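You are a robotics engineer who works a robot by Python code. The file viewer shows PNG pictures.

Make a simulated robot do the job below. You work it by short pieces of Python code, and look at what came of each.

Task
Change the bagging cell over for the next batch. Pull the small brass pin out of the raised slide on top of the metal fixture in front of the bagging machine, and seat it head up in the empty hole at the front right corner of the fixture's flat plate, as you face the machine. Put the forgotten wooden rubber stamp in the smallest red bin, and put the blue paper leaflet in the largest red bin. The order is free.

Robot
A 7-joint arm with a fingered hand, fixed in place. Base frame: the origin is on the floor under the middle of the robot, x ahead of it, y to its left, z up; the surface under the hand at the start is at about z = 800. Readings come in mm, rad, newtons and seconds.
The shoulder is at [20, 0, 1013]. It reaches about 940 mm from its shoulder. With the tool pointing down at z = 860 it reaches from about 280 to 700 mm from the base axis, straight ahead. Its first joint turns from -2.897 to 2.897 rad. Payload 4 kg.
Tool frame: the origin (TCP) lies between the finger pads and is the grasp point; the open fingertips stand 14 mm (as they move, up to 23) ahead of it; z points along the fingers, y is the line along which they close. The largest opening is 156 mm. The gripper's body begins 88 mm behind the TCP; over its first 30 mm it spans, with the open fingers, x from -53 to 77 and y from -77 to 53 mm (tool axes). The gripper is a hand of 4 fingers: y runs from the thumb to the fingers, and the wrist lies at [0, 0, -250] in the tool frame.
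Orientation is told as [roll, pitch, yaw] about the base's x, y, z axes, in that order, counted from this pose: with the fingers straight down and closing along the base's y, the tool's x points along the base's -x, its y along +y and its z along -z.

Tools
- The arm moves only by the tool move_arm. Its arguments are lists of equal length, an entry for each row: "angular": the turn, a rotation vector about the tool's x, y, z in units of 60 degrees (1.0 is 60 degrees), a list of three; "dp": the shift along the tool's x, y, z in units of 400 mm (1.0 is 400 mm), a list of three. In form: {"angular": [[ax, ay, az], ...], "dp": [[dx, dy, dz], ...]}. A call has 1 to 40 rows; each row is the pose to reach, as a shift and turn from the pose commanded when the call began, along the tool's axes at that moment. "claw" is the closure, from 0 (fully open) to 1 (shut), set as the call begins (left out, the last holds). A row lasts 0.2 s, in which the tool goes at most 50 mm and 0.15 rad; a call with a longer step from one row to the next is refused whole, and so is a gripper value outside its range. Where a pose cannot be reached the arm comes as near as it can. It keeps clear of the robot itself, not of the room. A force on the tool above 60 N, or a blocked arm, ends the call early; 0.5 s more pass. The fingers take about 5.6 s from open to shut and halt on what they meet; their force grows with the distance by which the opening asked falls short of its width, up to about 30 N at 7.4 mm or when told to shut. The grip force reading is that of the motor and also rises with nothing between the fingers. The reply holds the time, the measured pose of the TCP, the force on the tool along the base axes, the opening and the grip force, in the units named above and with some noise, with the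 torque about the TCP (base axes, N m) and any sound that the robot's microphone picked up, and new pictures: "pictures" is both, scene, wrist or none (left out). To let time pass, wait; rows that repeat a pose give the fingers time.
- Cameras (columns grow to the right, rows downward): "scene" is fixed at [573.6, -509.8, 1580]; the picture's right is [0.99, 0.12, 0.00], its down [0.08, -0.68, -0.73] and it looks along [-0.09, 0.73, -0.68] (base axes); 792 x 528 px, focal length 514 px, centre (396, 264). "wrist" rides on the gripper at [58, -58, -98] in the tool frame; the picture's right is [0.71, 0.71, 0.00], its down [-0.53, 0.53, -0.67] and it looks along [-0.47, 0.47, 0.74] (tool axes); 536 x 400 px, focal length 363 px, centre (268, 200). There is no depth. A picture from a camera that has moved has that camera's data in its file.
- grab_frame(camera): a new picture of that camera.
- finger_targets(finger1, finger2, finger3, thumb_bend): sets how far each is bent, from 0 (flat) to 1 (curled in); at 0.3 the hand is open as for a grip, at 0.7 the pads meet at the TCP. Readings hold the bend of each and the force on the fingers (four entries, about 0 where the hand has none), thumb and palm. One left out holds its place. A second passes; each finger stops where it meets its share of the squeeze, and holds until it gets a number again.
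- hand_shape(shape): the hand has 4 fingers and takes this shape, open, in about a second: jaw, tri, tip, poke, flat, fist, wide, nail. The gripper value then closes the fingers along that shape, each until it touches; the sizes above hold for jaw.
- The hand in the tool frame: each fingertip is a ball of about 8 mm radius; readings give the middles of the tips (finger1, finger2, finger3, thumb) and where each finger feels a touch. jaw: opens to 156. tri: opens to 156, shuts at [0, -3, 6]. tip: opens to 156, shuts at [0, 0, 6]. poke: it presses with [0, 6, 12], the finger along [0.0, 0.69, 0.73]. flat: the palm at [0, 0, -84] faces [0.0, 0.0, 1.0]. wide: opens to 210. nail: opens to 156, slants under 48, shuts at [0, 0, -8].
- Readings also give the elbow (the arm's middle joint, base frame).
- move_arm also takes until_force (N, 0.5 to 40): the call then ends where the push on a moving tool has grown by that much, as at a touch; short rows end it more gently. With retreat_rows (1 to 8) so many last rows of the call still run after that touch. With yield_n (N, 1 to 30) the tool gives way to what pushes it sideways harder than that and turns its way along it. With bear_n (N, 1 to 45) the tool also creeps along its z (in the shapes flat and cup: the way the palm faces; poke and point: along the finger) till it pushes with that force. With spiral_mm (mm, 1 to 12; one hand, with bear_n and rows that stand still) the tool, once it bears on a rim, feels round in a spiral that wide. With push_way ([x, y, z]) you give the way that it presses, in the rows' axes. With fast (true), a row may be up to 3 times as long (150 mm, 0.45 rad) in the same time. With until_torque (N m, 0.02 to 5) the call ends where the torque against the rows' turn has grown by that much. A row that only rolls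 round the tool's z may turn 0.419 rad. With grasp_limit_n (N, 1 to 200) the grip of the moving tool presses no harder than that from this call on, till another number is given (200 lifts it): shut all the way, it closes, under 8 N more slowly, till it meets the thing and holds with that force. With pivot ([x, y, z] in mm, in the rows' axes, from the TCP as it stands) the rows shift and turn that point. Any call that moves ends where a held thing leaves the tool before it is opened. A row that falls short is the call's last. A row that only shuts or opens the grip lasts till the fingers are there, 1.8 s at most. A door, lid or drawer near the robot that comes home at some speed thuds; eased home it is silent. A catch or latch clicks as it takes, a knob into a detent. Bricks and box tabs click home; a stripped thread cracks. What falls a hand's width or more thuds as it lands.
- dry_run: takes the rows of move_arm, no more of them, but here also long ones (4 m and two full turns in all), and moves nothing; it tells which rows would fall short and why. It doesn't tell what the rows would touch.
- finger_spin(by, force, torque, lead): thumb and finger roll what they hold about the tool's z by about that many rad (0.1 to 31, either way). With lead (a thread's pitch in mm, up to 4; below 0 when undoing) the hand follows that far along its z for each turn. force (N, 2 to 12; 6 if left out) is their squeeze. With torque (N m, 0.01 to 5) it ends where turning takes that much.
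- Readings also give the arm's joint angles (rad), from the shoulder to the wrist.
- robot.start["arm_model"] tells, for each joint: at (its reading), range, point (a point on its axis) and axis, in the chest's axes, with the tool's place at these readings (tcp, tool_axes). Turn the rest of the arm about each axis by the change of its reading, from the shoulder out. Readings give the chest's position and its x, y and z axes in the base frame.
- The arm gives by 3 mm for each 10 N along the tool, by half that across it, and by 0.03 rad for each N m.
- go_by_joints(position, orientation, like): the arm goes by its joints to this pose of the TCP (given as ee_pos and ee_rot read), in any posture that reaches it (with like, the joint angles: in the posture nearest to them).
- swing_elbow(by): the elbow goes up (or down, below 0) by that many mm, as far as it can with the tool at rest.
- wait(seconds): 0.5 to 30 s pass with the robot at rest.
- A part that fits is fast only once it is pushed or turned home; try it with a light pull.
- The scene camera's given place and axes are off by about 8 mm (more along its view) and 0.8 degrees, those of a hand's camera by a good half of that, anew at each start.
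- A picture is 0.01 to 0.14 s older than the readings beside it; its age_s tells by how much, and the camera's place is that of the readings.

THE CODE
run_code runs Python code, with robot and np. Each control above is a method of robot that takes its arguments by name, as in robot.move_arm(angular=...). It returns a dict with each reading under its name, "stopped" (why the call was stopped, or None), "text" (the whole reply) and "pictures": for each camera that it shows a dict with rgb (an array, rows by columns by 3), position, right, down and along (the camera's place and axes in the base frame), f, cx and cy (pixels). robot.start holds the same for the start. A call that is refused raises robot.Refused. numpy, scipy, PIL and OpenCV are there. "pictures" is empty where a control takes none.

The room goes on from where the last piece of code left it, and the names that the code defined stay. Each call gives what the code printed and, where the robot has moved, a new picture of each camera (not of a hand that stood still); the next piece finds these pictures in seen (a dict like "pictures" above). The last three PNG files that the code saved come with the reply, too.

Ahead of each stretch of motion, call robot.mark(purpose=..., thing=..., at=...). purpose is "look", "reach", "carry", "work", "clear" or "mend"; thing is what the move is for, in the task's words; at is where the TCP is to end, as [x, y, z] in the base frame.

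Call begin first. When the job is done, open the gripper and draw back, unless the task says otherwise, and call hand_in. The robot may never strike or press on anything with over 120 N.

Request:
begin()

```text
The code runs in /workdir/runs/start0.
t: 0.0
ee_pos: [365.8, -183.7, 1186.8]
ee_rot: [0.0, 0.0, 0.0]
wrist_force: [0.2, 0.0, -0.2]
moment: [0.02, 0.01, 0.0]
grip_width: 155.8
gripper_force: 0.1
shape: jaw
bend: [0.3, 0.3, 0.3, 0.3]
finger forces: [0.1, 0.0, 0.0, 0.1, 0.0, 0.0]
fingertips: [[86.3, 0.0, 5.5], [-0.7, 86.2, 6.1], [-85.9, 0.2, 5.7], [-0.1, -86.3, 5.6]]
joint angles: [-1.297, -0.365, -1.379, 1.396, 2.773, -1.801, 1.414]
elbow: [22.8, -116.8, 1323.3]
chest position: [-0.0, -0.0, 1012.8]
chest axes: [[1.0, -0.0002, 0.0], [0.0002, 1.0, 0.0], [0.0, 0.0, 1.0]]
at 0 s; pictures: scene, wrist
```

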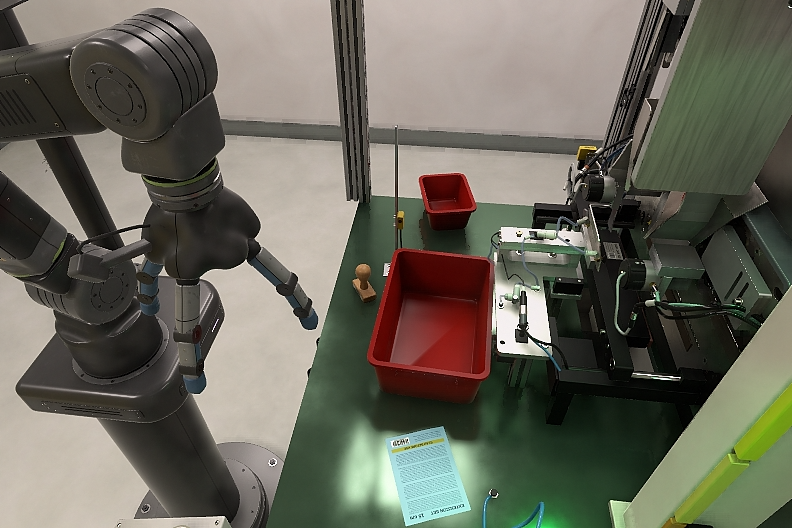

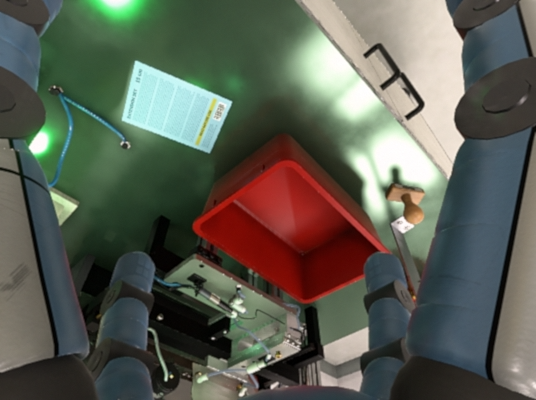

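```python
from PIL import Image
import json
s=robot.start
print(s.keys())
print(s['arm_model'])
for k,p in s['pictures'].items():
    print(k,{a:b for a,b in p.items() if a!='rgb'})
def crop(p,box,scale,name):
    rgb=p['rgb'] if isinstance(p,dict) else p
    im=Image.fromarray(np.asarray(rgb).astype(np.uint8)).crop(box)
    im=im.resize((int(im.width*scale),int(im.height*scale)),Image.BICUBIC); im.save(name)
S0=s['pictures']['scene'];W0=s['pictures']['wrist']
crop(S0,(470,200,630,400),6,'a.png')
crop(S0,(320,150,500,320),6,'b.png')
crop(W0,(130,230,350,400),5,'c.png')
```

```text
dict_keys(['stopped', 'text', 't', 'ee_pos', 'ee_rot', 'wrist_force', 'moment', 'grip_width', 'gripper_force', 'shape', 'bend', 'finger forces', 'fingertips', 'joint angles', 'elbow', 'chest position', 'chest axes', 'pictures', 'arm_model'])
{'at': [-1.29661, -0.36547, -1.37933, 1.39626, 2.7728, -1.80135, 1.41354], 'range': [[-2.86234, 2.86234], [-1.46608, 2.05949], [-2.56563, 2.56563], [0.03491, 2.56563], [-2.86234, 2.86234], [-2.00713, 0.95993], [-3.00197, 3.00197]], 'point': [[20.0, 0.0, -164.7], [20.0, 0.0, 0.0], [10.5, -33.6, 91.2], [25.5, -115.6, 306.7], [127.6, -145.4, 367.3], [365.7, -183.3, 424.1], [365.8, -183.4, 354.1]], 'axis': [[0.0, 0.0, -1.0], [-0.9626, 0.2708, 0.0], [-0.0968, -0.344, 0.934], [0.0651, 0.9342, 0.3508], [0.9613, -0.153, 0.2292], [-0.1573, -0.9876, 0.0001], [0.0008, -0.0002, -1.0]], 'slides': [False, False, False, False, False, False, False], 'tcp': [365.9, -183.4, 173.7], 'tool_axes': [[-1.0, 0.0006, -0.0008], [0.0006, 1.0, -0.0002], [0.0008, -0.0002, -1.0]]}
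scene {'position': array([ 573.6, -509.8, 1580. ]), 'right': array([0.9931, 0.117 , 0.    ]), 'down': array([ 0.0798, -0.6768, -0.7318]), 'along': array([-0.0856,  0.7268, -0.6815]), 'f': 514.3, 'cx': 396.0, 'cy': 264.0, 'age_s': 0.056}
wrist {'position': array([ 308.3, -241.6, 1284.7]), 'right': array([-7.070e-01,  7.072e-01, -4.000e-04]), 'down': array([0.5266, 0.5269, 0.6671]), 'along': array([ 0.472 ,  0.4714, -0.745 ]), 'f': 363.1, 'cx': 268.0, 'cy': 200.0, 'age_s': 0.033}
at 0 s; pictures: a.png, b.png, c.png
```

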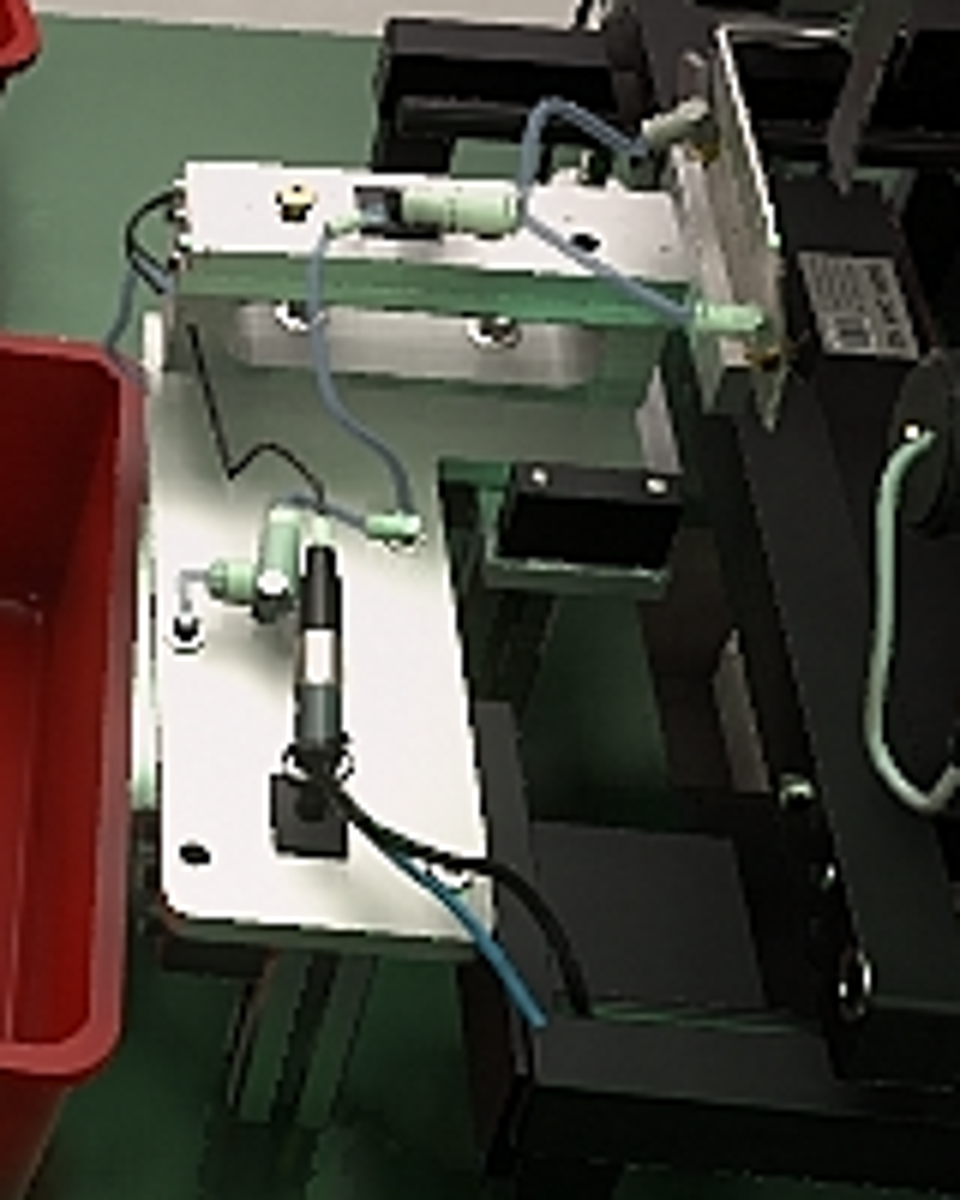

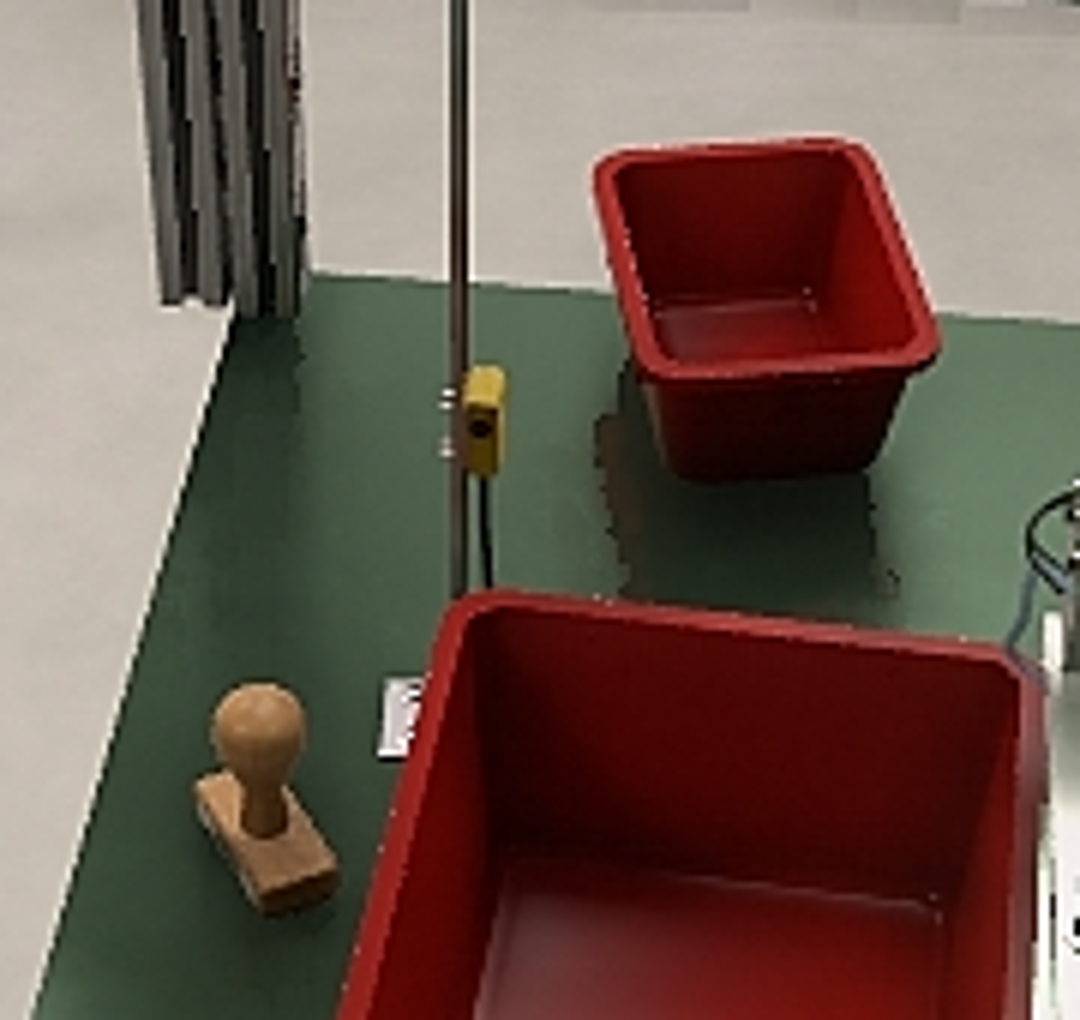

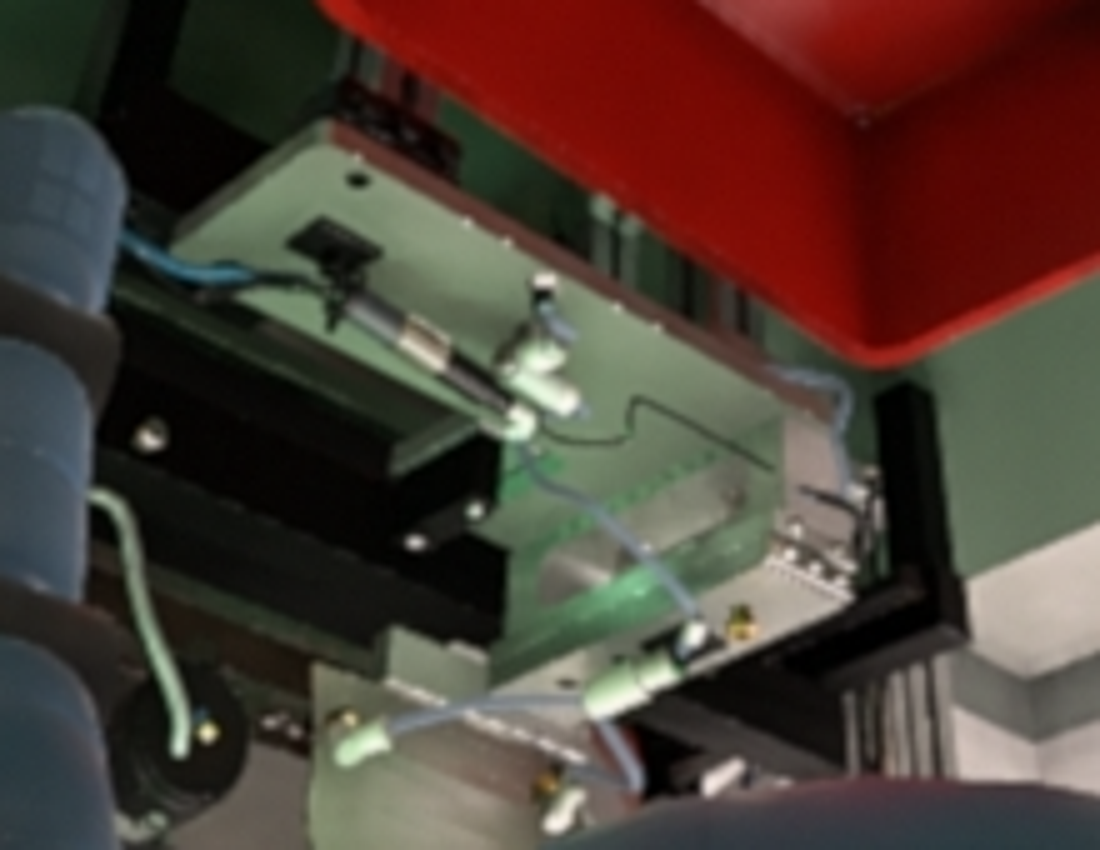

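```python
def ray(p,uv):
    d=np.array(p['along'])+np.array(p['right'])*(uv[0]-p['cx'])/p['f']+np.array(p['down'])*(uv[1]-p['cy'])/p['f']
    return np.array(p['position'],float),d/np.linalg.norm(d)
def tri(*obs):
    A=np.zeros((3,3));b=np.zeros(3);R=[]
    for p,uv in obs:
        o,d=ray(p,uv);M=np.eye(3)-np.outer(d,d);A+=M;b+=M@o;R.append((o,M))
    X=np.linalg.solve(A,b)
    return X.round(1),[round(float(np.linalg.norm(M@(X-o))),1) for o,M in R]
def onz(p,uv,z):
    o,d=ray(p,uv);return (o+d*(z-o[2])/d[2]).round(1)
def proj(p,X):
    v=np.array(X,float)-p['position'];z=v@p['along']
    return np.array([p['cx']+p['f']*(v@p['right'])/z,p['cy']+p['f']*(v@p['down'])/z])
F={'hole':((502.5,342.2),(201.6,266)),'pin':((519.3,232.7),(278.2,355.6)),'knob':((363.2,271.3),(414,214)),
'l1':((386.5,435.5),(233,101)),'l2':((443,426),(210,153)),'l3':((471,509),(122,120)),'l4':((406,526),(135,61)),
'hole2':((567.5,240.3),(243.6,366.6)),'fit':((494,492),(126,145))}
for k,(a,b) in F.items(): print(k,tri((S0,a),(W0,b)))
crop(S0,(370,410,560,528),6,'a.png')
crop(W0,(100,40,260,170),7,'b.png')
crop(W0,(340,150,460,320),6,'c.png')
```

```text
hole (array([676.4,  -7.3, 958.5]), [4.4, 4.4])
pin (array([ 703.1,  180.5, 1020.8]), [5.4, 5.4])
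knob (array([425.5, 199.9, 881.7]), [4.6, 4.6])
l1 (array([ 508.4, -107.7,  824.1]), [5.3, 5.3])
l2 (array([597.8, -77.1, 821.8]), [2.9, 2.9])
l3 (array([ 643.9, -202. ,  820.3]), [3.1, 3.1])
l4 (array([ 554.3, -235.2,  822.2]), [1.8, 1.8])
hole2 (array([ 784.3,  178.7, 1013.7]), [5.2, 5.2])
fit (array([ 676.6, -175.4,  822.3]), [3.8, 3.8])
at 0 s; pictures: a.png, b.png, c.png
```

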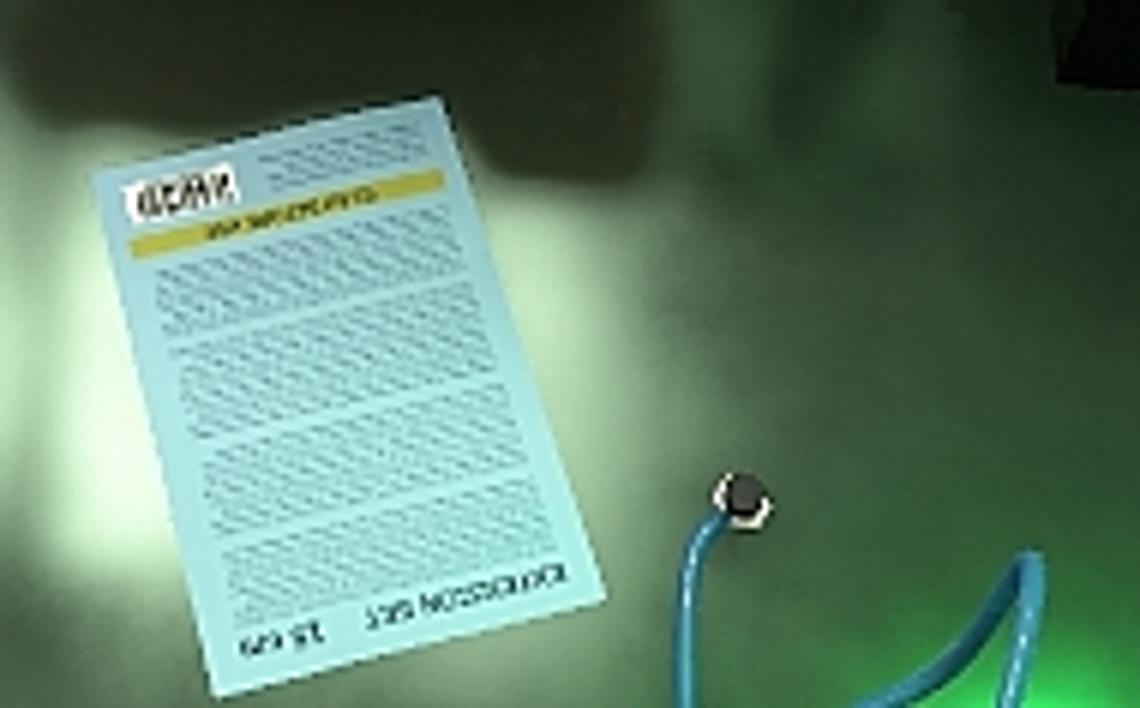

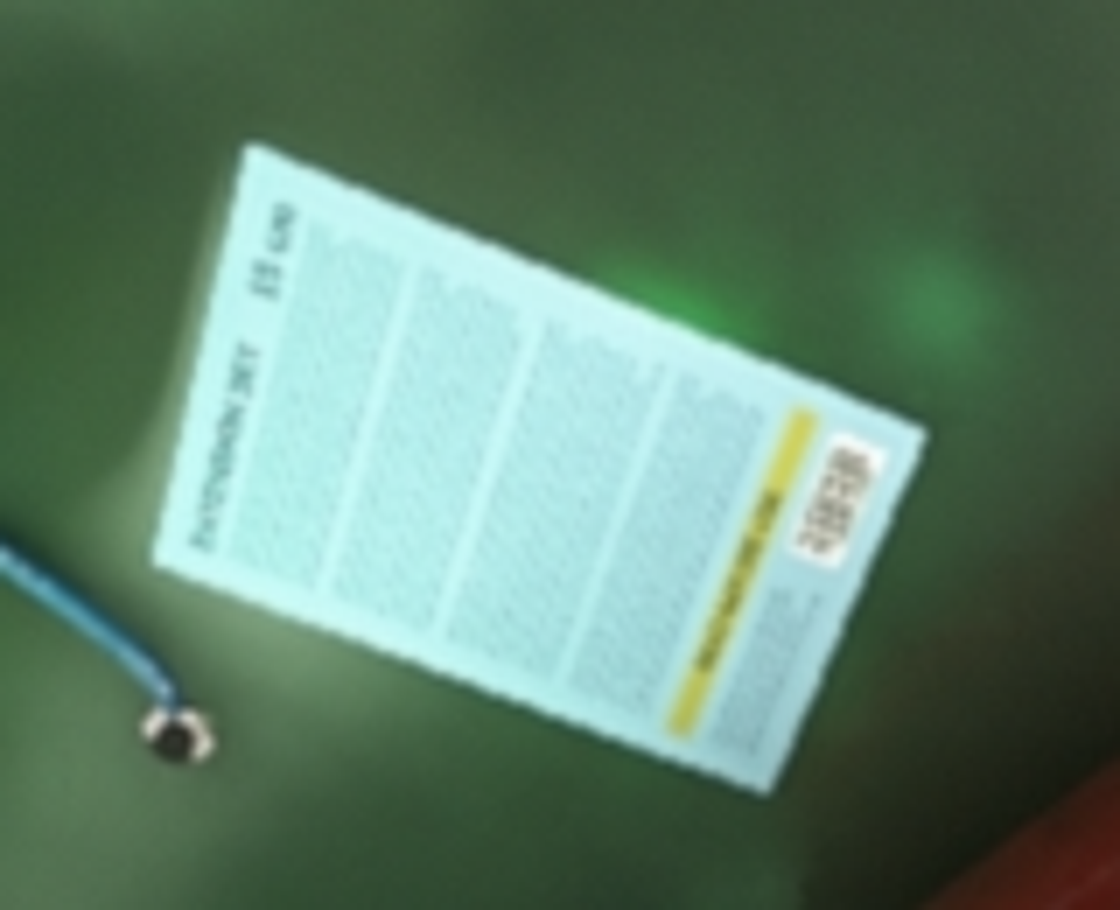

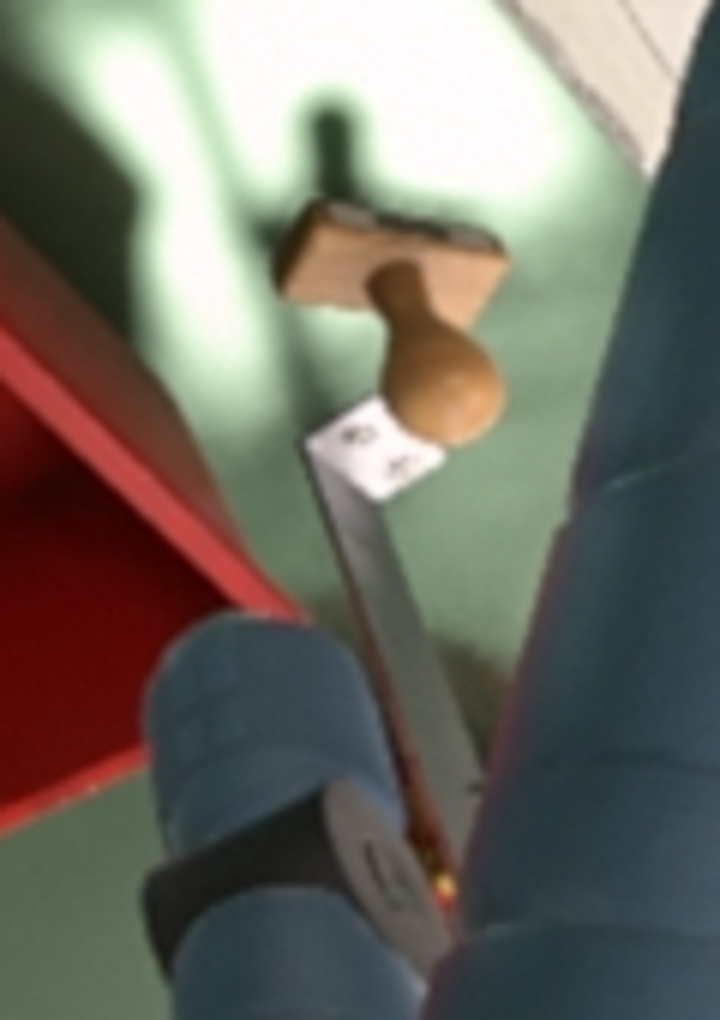

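```python
def avg(cam,n=8):
    ps=[robot.grab_frame(camera=cam) for i in range(n)]
    ps=[p['pictures'][cam] for p in ps]
    q=dict(ps[-1]);q['rgb']=np.mean([p['rgb'].astype(float) for p in ps],0)
    for k in('position','right','down','along'): q[k]=np.mean([p[k] for p in ps],0)
    return q
SA=avg('scene');WA=avg('wrist')
print({a:b for a,b in WA.items() if a!='rgb'})
def gam(p,g=0.6): return 255*(np.clip(p['rgb'],0,255)/255.)**g
crop(gam(SA),(0,0,792,528),2,'a.png')
crop(gam(WA),(0,0,536,400),3,'b.png')
crop(SA,(495,215,555,260),16,'c.png')
```

```text
{'position': array([ 308.3, -241.6, 1284.7]), 'right': array([-7.070e-01,  7.072e-01, -4.000e-04]), 'down': array([0.5266, 0.5269, 0.6671]), 'along': array([ 0.472 ,  0.4714, -0.745 ]), 'f': 363.1, 'cx': 268.0, 'cy': 200.0, 'age_s': 0.033}
at 0 s; pictures: a.png, b.png, c.png
```

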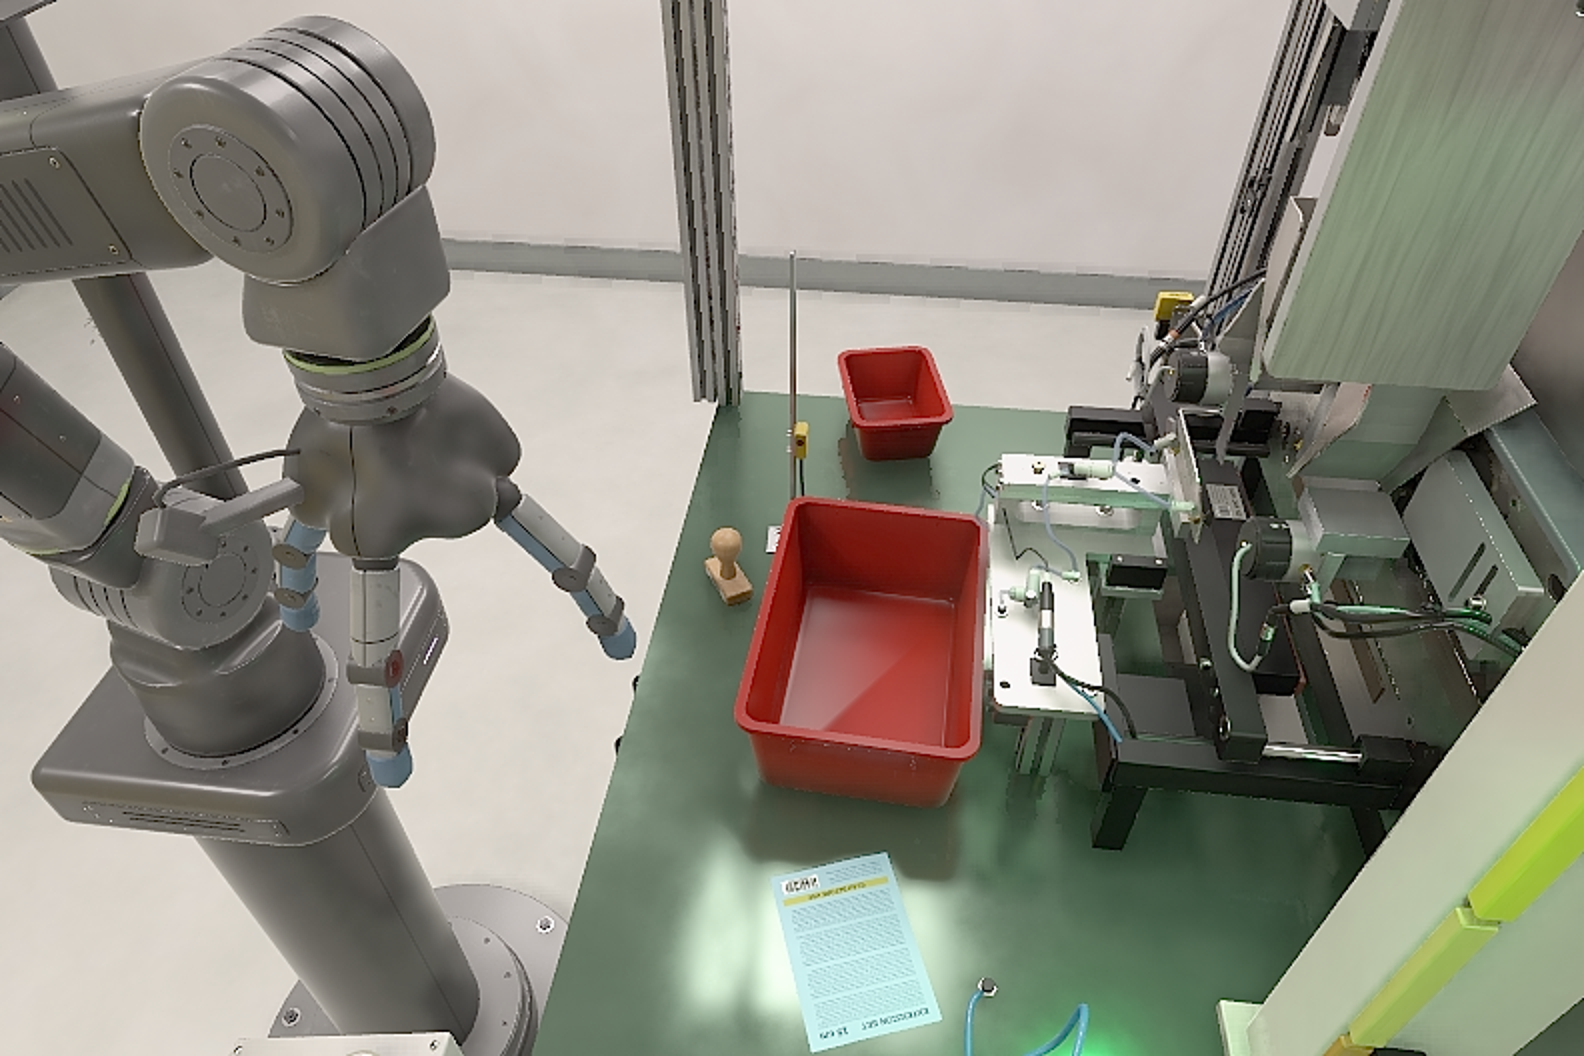

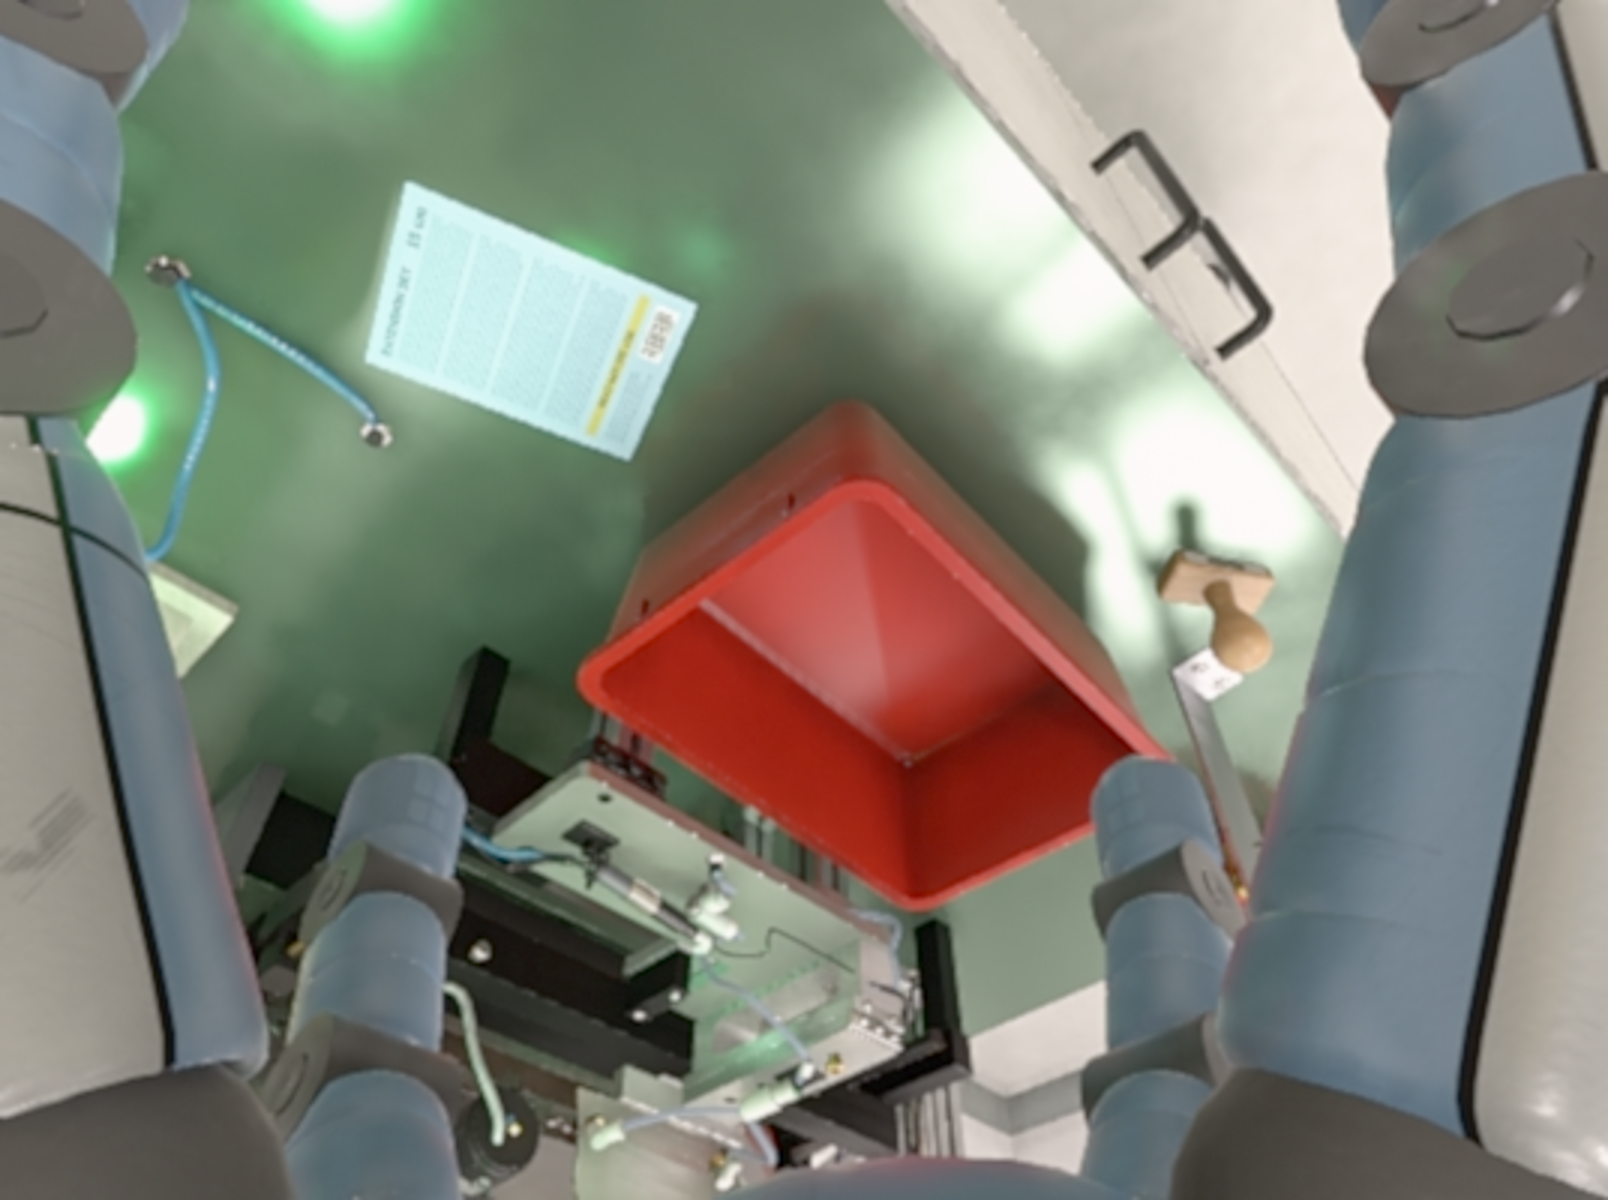

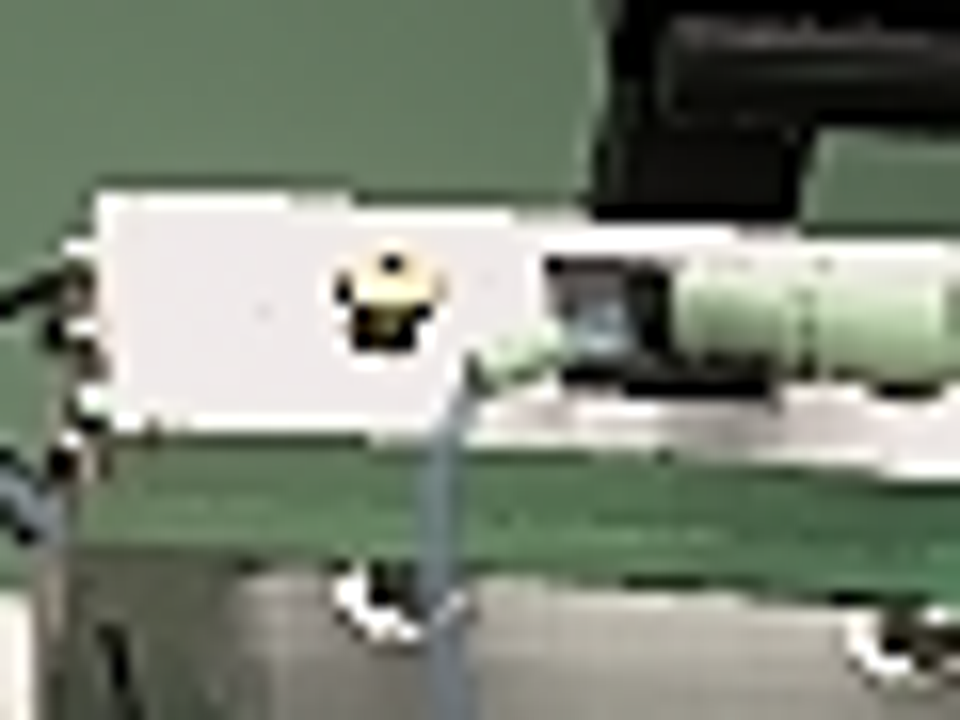

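```python
from scipy.spatial.transform import Rotation as Rot
R0=np.diag([-1.,1,-1])
def Rof(rpy): return Rot.from_euler('xyz',rpy).as_matrix()@R0
def tips(r): return np.array(r['ee_pos'])+np.array(r['fingertips'])@Rof(r['ee_rot']).T
for t in tips(s): print(t,proj(S0,t)*2,proj(W0,t)*3)
for k,a,b in [('nl',(738,724),(860,482)),('nr',(976,757),(580,685)),('fr',(984,518),(915,910)),('fr_in_bottom',(952,600),(908,762)),
 ('plate_nl',(1000,703),(588,765)),('slide_nl',(1001,483),(851,1025)),('slide_fl',(1002,454),(903,1049)),('postfoot_nl',(766,552),(1207,648)),('postfoot_fl',(769,526),(1244,679)),('leg',(1092,846),(484,647)),('foot',(1219,1000),(238,610))]:
    print(k,tri((S0,np.array(a)/2),(W0,np.array(b)/3)))
for k,a,z in [('edge1',(716,405),818),('edge2',(537,1054),818),('far',(1065,413),818),('sb_bl',(862,459),818),('sb_br',(931,457),818),('sb_in_fr',(911,400),820),('sb_in_fl',(858,402),820),('col',(742,402),818)]:
    print(k,onz(S0,np.array(a)/2,z))
for z in (880,900,920):
    print(z,[onz(S0,np.array(a)/2,z) for a in[(852,425),(953,421),(927,346),(838,350)]])
for z in (1050,1100,1150): print('post',onz(S0,(396.5,126),z))
for z in (1100,1150,1200,1250): print('hood',onz(S0,(1266/2,375/2),z),onz(S0,(1390/2,0),z+300))
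```

```text
[ 279.5 -183.7 1181.3] [302.80768839 619.69573977] [1540.53512951  -43.93519439]
[ 366.5  -97.5 1180.7] [517.30683706 522.13127263] [1187.10760683  834.36959308]
[ 451.7 -183.5 1181.1] [627.87664197 649.48105819] [422.96796942 834.07881043]
[ 365.9 -270.  1181.2] [396.81213775 778.51679254] [ 75.86297543 -43.18494105]
nl (array([475.6, -41.1, 925.9]), [2.3, 2.3])
nr (array([659.2, -44.3, 917.4]), [2.5, 2.5])
fr (array([670.1, 218.7, 922.6]), [5.1, 5.1])
fr_in_bottom (array([649.4, 197.5, 831.2]), [4.1, 4.1])
plate_nl (array([672.9, -20.8, 949.9]), [6.1, 6.1])
slide_nl (array([ 671.6,  159.8, 1015.9]), [5.2, 5.2])
slide_fl (array([ 674.4,  203.7, 1012.4]), [5.0, 5.0])
postfoot_nl (array([457.4, 244.7, 829.9]), [4.0, 4.0])
postfoot_fl (array([455.5, 284.1, 829.9]), [4.4, 4.4])
leg (array([762.9, -53.9, 823.8]), [3.3, 3.3])
foot (array([ 841.7, -168.8,  821.9]), [5.2, 5.2])
edge1 [357.4 515.3 818. ]
edge2 [ 363.6 -256.   818. ]
far [788.4 549.3 818. ]
sb_bl [545.4 430.2 818. ]
sb_br [625.6 443.4 818. ]
sb_in_fr [598.5 551.6 820. ]
sb_in_fl [533.  539.6 820. ]
col [388.7 525.4 818. ]
880 [array([532.6, 412.5, 880. ]), array([644.8, 433.2, 880. ]), array([612.4, 583.2, 880. ]), array([504.2, 561.5, 880. ])]
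900 [array([533.7, 386.2, 900. ]), array([642.7, 406.2, 900. ]), array([611.3, 551.9, 900. ]), array([506.2, 530.9, 900. ])]
920 [array([534.9, 359.8, 920. ]), array([640.7, 379.3, 920. ]), array([610.2, 520.7, 920. ]), array([508.2, 500.3, 920. ])]
post [ 457.7  482.7 1050. ]
post [ 468.7  389.1 1100. ]
post [ 479.6  295.5 1150. ]
hood [ 875.5  229.  1100. ] [ 838.9  162.4 1400. ]
hood [ 844.1  152.  1150. ] [ 765.2  -24.3 1450. ]
hood [ 812.6   75.1 1200. ] [ 691.5 -211.  1500. ]
hood [ 781.2   -1.9 1250. ] [ 617.8 -397.8 1550. ]
at 0 s; pictures: none, as the robot has not moved
```

```python
from scipy.spatial.transform import Slerp
from scipy.interpolate import CubicSpline, PchipInterpolator
ST={'p':np.array(s['ee_pos'],float),'R':Rof(s['ee_rot']),'r':s}
VIEWS={'0':(s,WA,SA)}
def RY(yaw,pitch=0,roll=0): return Rof(np.radians([roll,pitch,yaw]))
def rows_of(poses):
    p0,Rc=ST['p'],ST['R']
    return dict(dp=[(Rc.T@(np.array(p)-p0)/400).tolist() for p,R in poses],
                angular=[(Rot.from_matrix(Rc.T@R).as_rotvec()/(np.pi/3)).tolist() for p,R in poses])
def plan(wps,step=40,astep=0.12,ease=True):
    P=[ST['p']]+[np.array(w[0],float) for w in wps];Rs=[ST['R']]
    for w in wps: Rs.append(Rs[-1] if w[1] is None else w[1])
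    c=[0]
    for i in range(1,len(P)):
        c.append(c[-1]+max(np.linalg.norm(P[i]-P[i-1])/step,Rot.from_matrix(Rs[i-1].T@Rs[i]).magnitude()/astep,1e-3))
    c=np.array(c);f=PchipInterpolator(c,np.array(P));sl=Slerp(c,Rot.from_matrix(np.array(Rs)))
    u=np.linspace(0,c[-1],600);X=f(u);Q=sl(np.clip(u,0,c[-1]))
    d=np.maximum(np.linalg.norm(np.diff(X,axis=0),axis=1)/step,(Q[:-1].inv()*Q[1:]).magnitude()/astep)+1e-9
    L=np.r_[0,np.cumsum(d)]
    n=1
    while True:
        w=np.array([min(1,(i+1)/3,(n-i)/3) if ease else 1 for i in range(n)])
        if w.sum()>=L[-1]: break
        n+=1
    uu=np.clip(np.interp(np.cumsum(w)/w.sum()*L[-1],L,u),0,c[-1])
    return [(f(x),sl(x).as_matrix()) for x in uu]
def show(r):
    print(r['text'])
def go(wps,step=40,astep=0.12,ease=True,hold=0,dry=False,quiet=False,**kw):
    poses=plan(wps,step,astep,ease);poses+=[poses[-1]]*hold
    rw=rows_of(poses)
    if dry:
        r=robot.dry_run(**rw);print(len(poses),r['text']);return r
    r=robot.move_arm(**rw,**kw);ST['r']=r
    if r['stopped'] or 'bear_n' in kw or 'yield_n' in kw or np.linalg.norm(np.array(r['ee_pos'])-poses[-1][0])>4:
        ST['p']=np.array(r['ee_pos'],float);ST['R']=Rof(r['ee_rot']);print('[resync]',r['stopped'])
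    else: ST['p'],ST['R']=poses[-1]
    if not quiet: show(r)
    return r
def snap(name,n=4):
    VIEWS[name]=(ST['r'],avg('wrist',n),avg('scene',n));return VIEWS[name]
go([((520,-160,1060),RY(12)),((574,-157,900),RY(20))],dry=True)
robot.mark(purpose='reach',thing='blue paper leaflet',at=[574,-157,840])
r=robot.hand_shape(shape='tip');show(r)
r=go([((520,-160,1060),RY(12)),((574,-157,900),RY(20))],claw=0.55)
v=snap('1')
crop(v[1],(0,0,536,400),3,'a.png');crop(gam(v[2]),(0,0,792,528),2,'b.png')
```

```text
12 every row is in reach
fingertips at the last pose, as now bent (base frame): [[494.0, -186.0, 894.0], [545.0, -76.0, 894.0], [655.0, -128.0, 894.0], [604.0, -238.0, 894.0]]
t: 0.9
ee_pos: [365.8, -183.6, 1186.8]
ee_rot: [0.0, 0.0, 0.0]
wrist_force: [0.3, -0.5, 0.1]
moment: [0.02, -0.01, -0.01]
grip_width: 155.9
gripper_force: 0.1
shape: tip
bend: [0.07, 0.3, 0.07, 0.21]
finger forces: [0.0, 0.0, 0.1, 0.0, 0.0, 0.1]
fingertips: [[111.3, -0.4, -9.5], [-0.7, 86.2, 6.1], [-111.9, 0.2, -9.3], [-0.1, -86.3, 5.6]]
joint angles: [-1.297, -0.365, -1.379, 1.396, 2.773, -1.801, 1.414]
elbow: [22.8, -116.8, 1323.3]
chest position: [-0.0, -0.0, 1012.8]
chest axes: [[1.0, 0.0, 0.0], [0.0, 1.0, 0.0], [0.0, 0.0, 1.0]]
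t: 4.0
ee_pos: [573.0, -157.1, 898.6]
ee_rot: [-0.002, -0.006, 0.349]
wrist_force: [0.6, 0.8, 0.1]
moment: [-0.01, 0.0, -0.04]
grip_width: 70.6
gripper_force: 0.0
shape: tip
bend: [0.03, 0.52, 0.03, 0.52]
finger forces: [0.1, 0.1, 0.1, 0.1, 0.1, 0.0]
fingertips: [[113.9, 0.2, -11.2], [0.2, 42.5, 5.9], [-114.3, 0.1, -11.3], [0.5, -43.1, 6.0]]
joint angles: [-2.196, -0.981, -1.939, 1.328, 2.239, -1.408, 1.436]
elbow: [209.8, -206.1, 1180.6]
joints allow a turn about the tool's z of: [1.745, -4.538]
chest position: [-0.0, -0.0, 1012.8]
chest axes: [[1.0, 0.0, 0.0], [0.0, 1.0, 0.0], [0.0, 0.0, 1.0]]
at 4 s; pictures: scene, wrist, a.png, b.png
```

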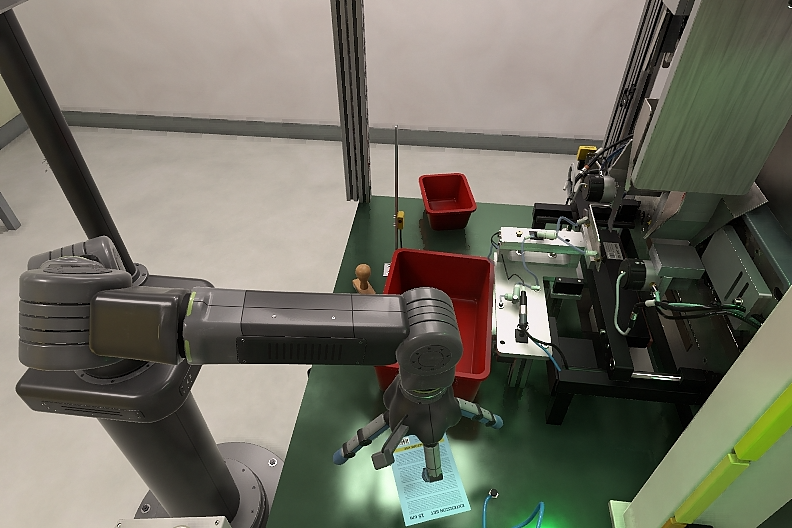

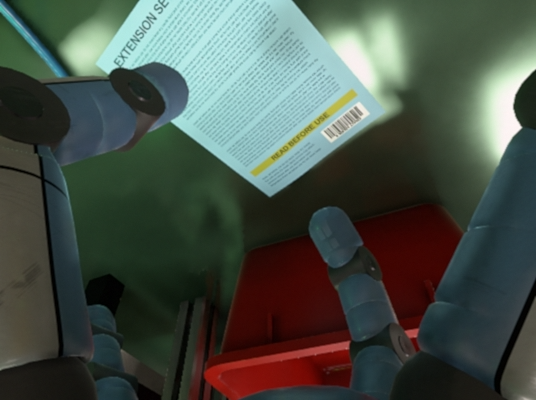

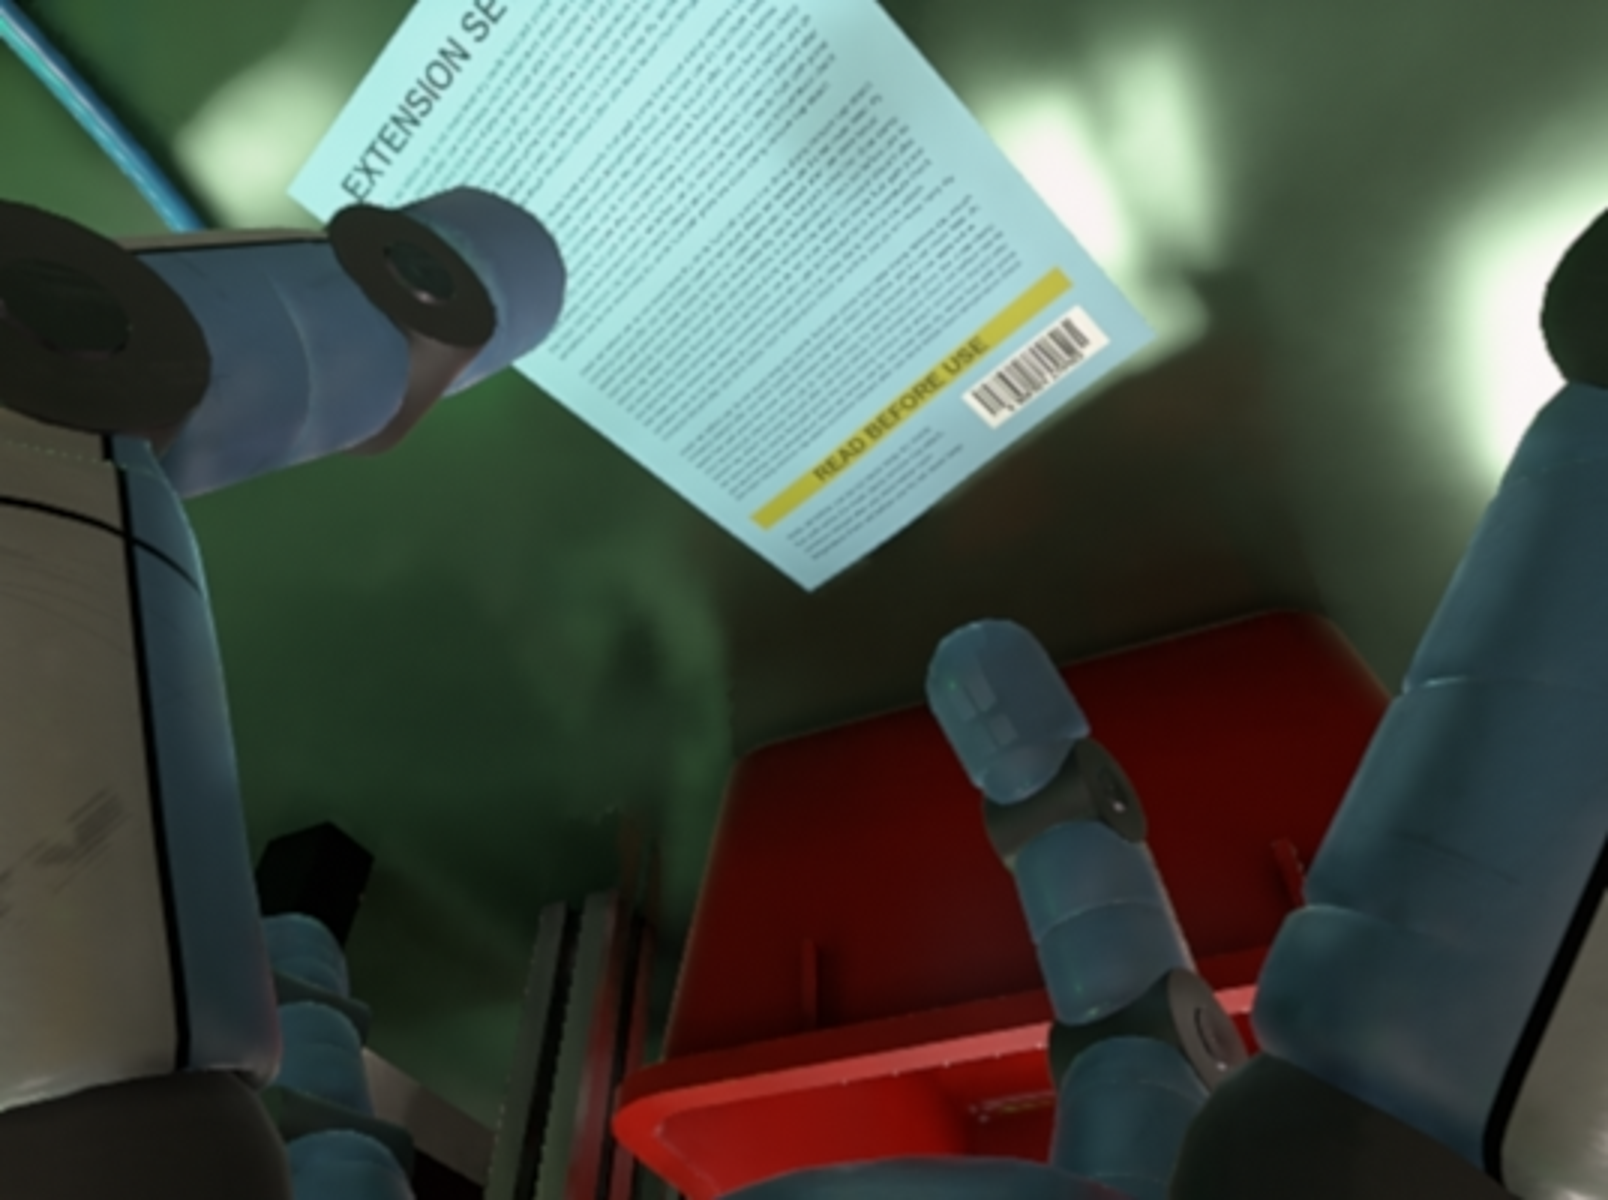

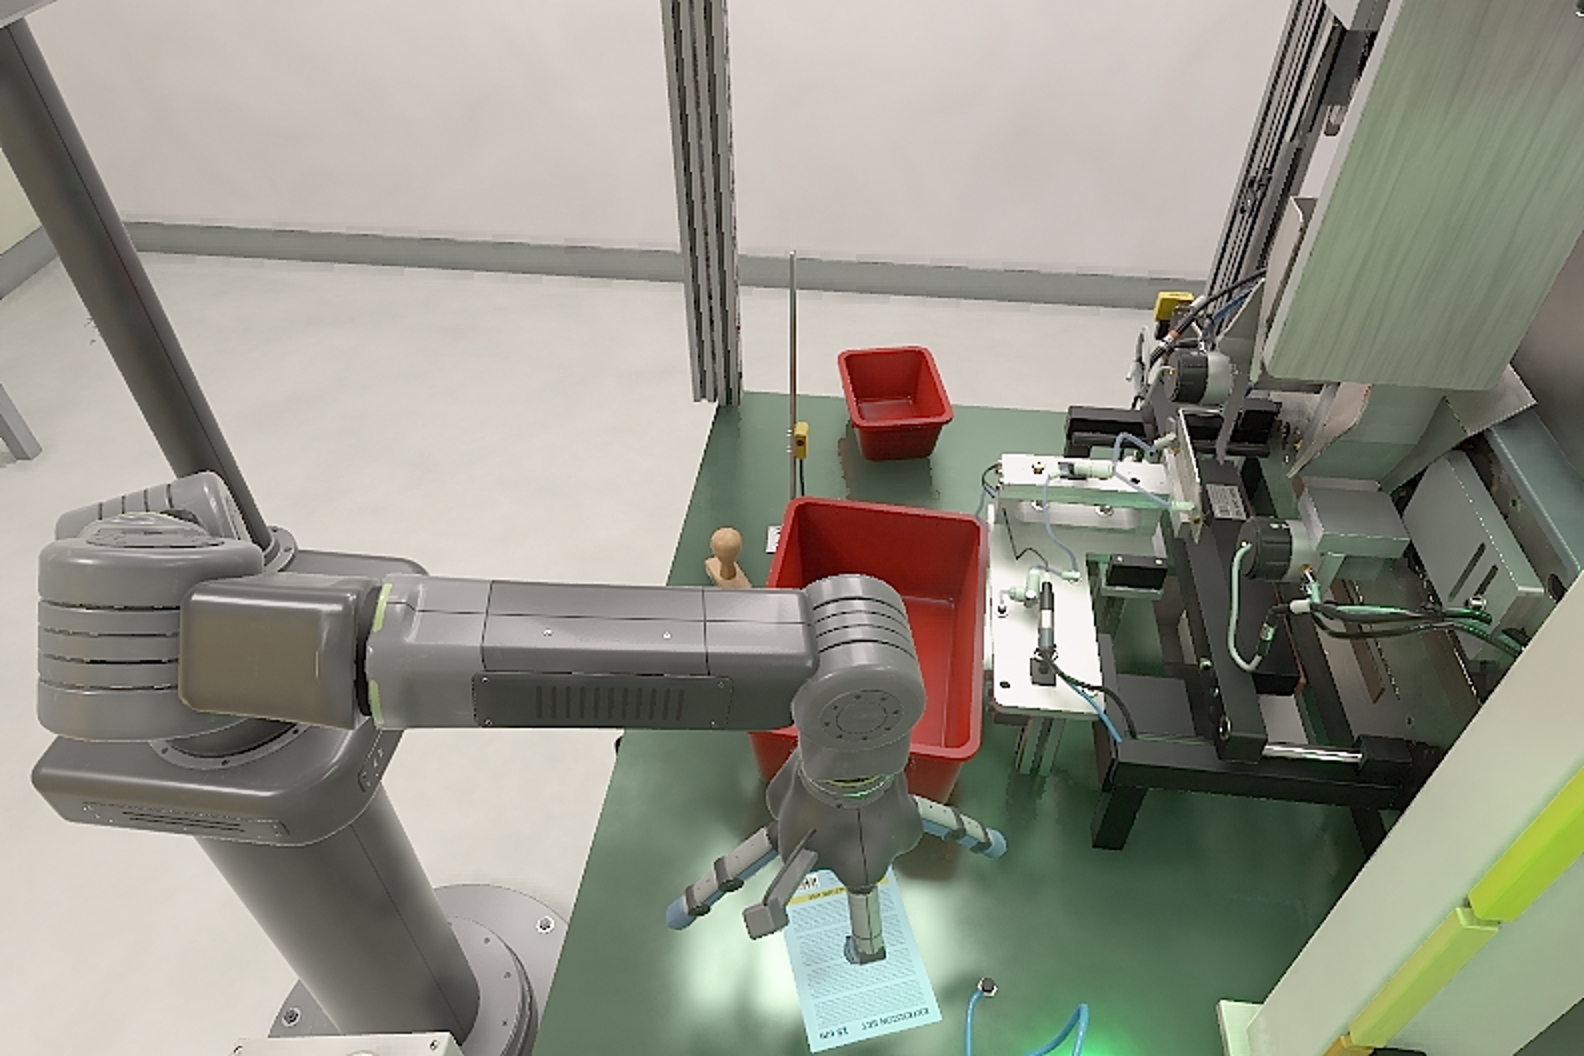

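```python
W1=v[1]
for k,a,b in [('l1',(100+929/7,40+431/7),(1156/3,331/3)),('l2',(100+769/7,40+796/7),(811/3,592/3)),('l3',(100+152/7,40+560/7),(287/3,190/3))]:
    print(k,tri((WA,a),(W1,b)))
crop(gam(W1),(290,20,400,130),10,'a.png')
crop(gam(W1),(80,0,170,90),10,'b.png')
crop(gam(W1),(225,130,315,220),10,'c.png')
```

```text
l1 (array([ 519.8, -103.2,  793.6]), [0.6, 0.6])
l2 (array([612.6, -70.7, 797.5]), [0.2, 0.2])
l3 (array([ 652.2, -203.2,  807.2]), [0.9, 0.9])
at 4 s; pictures: a.png, b.png, c.png
```

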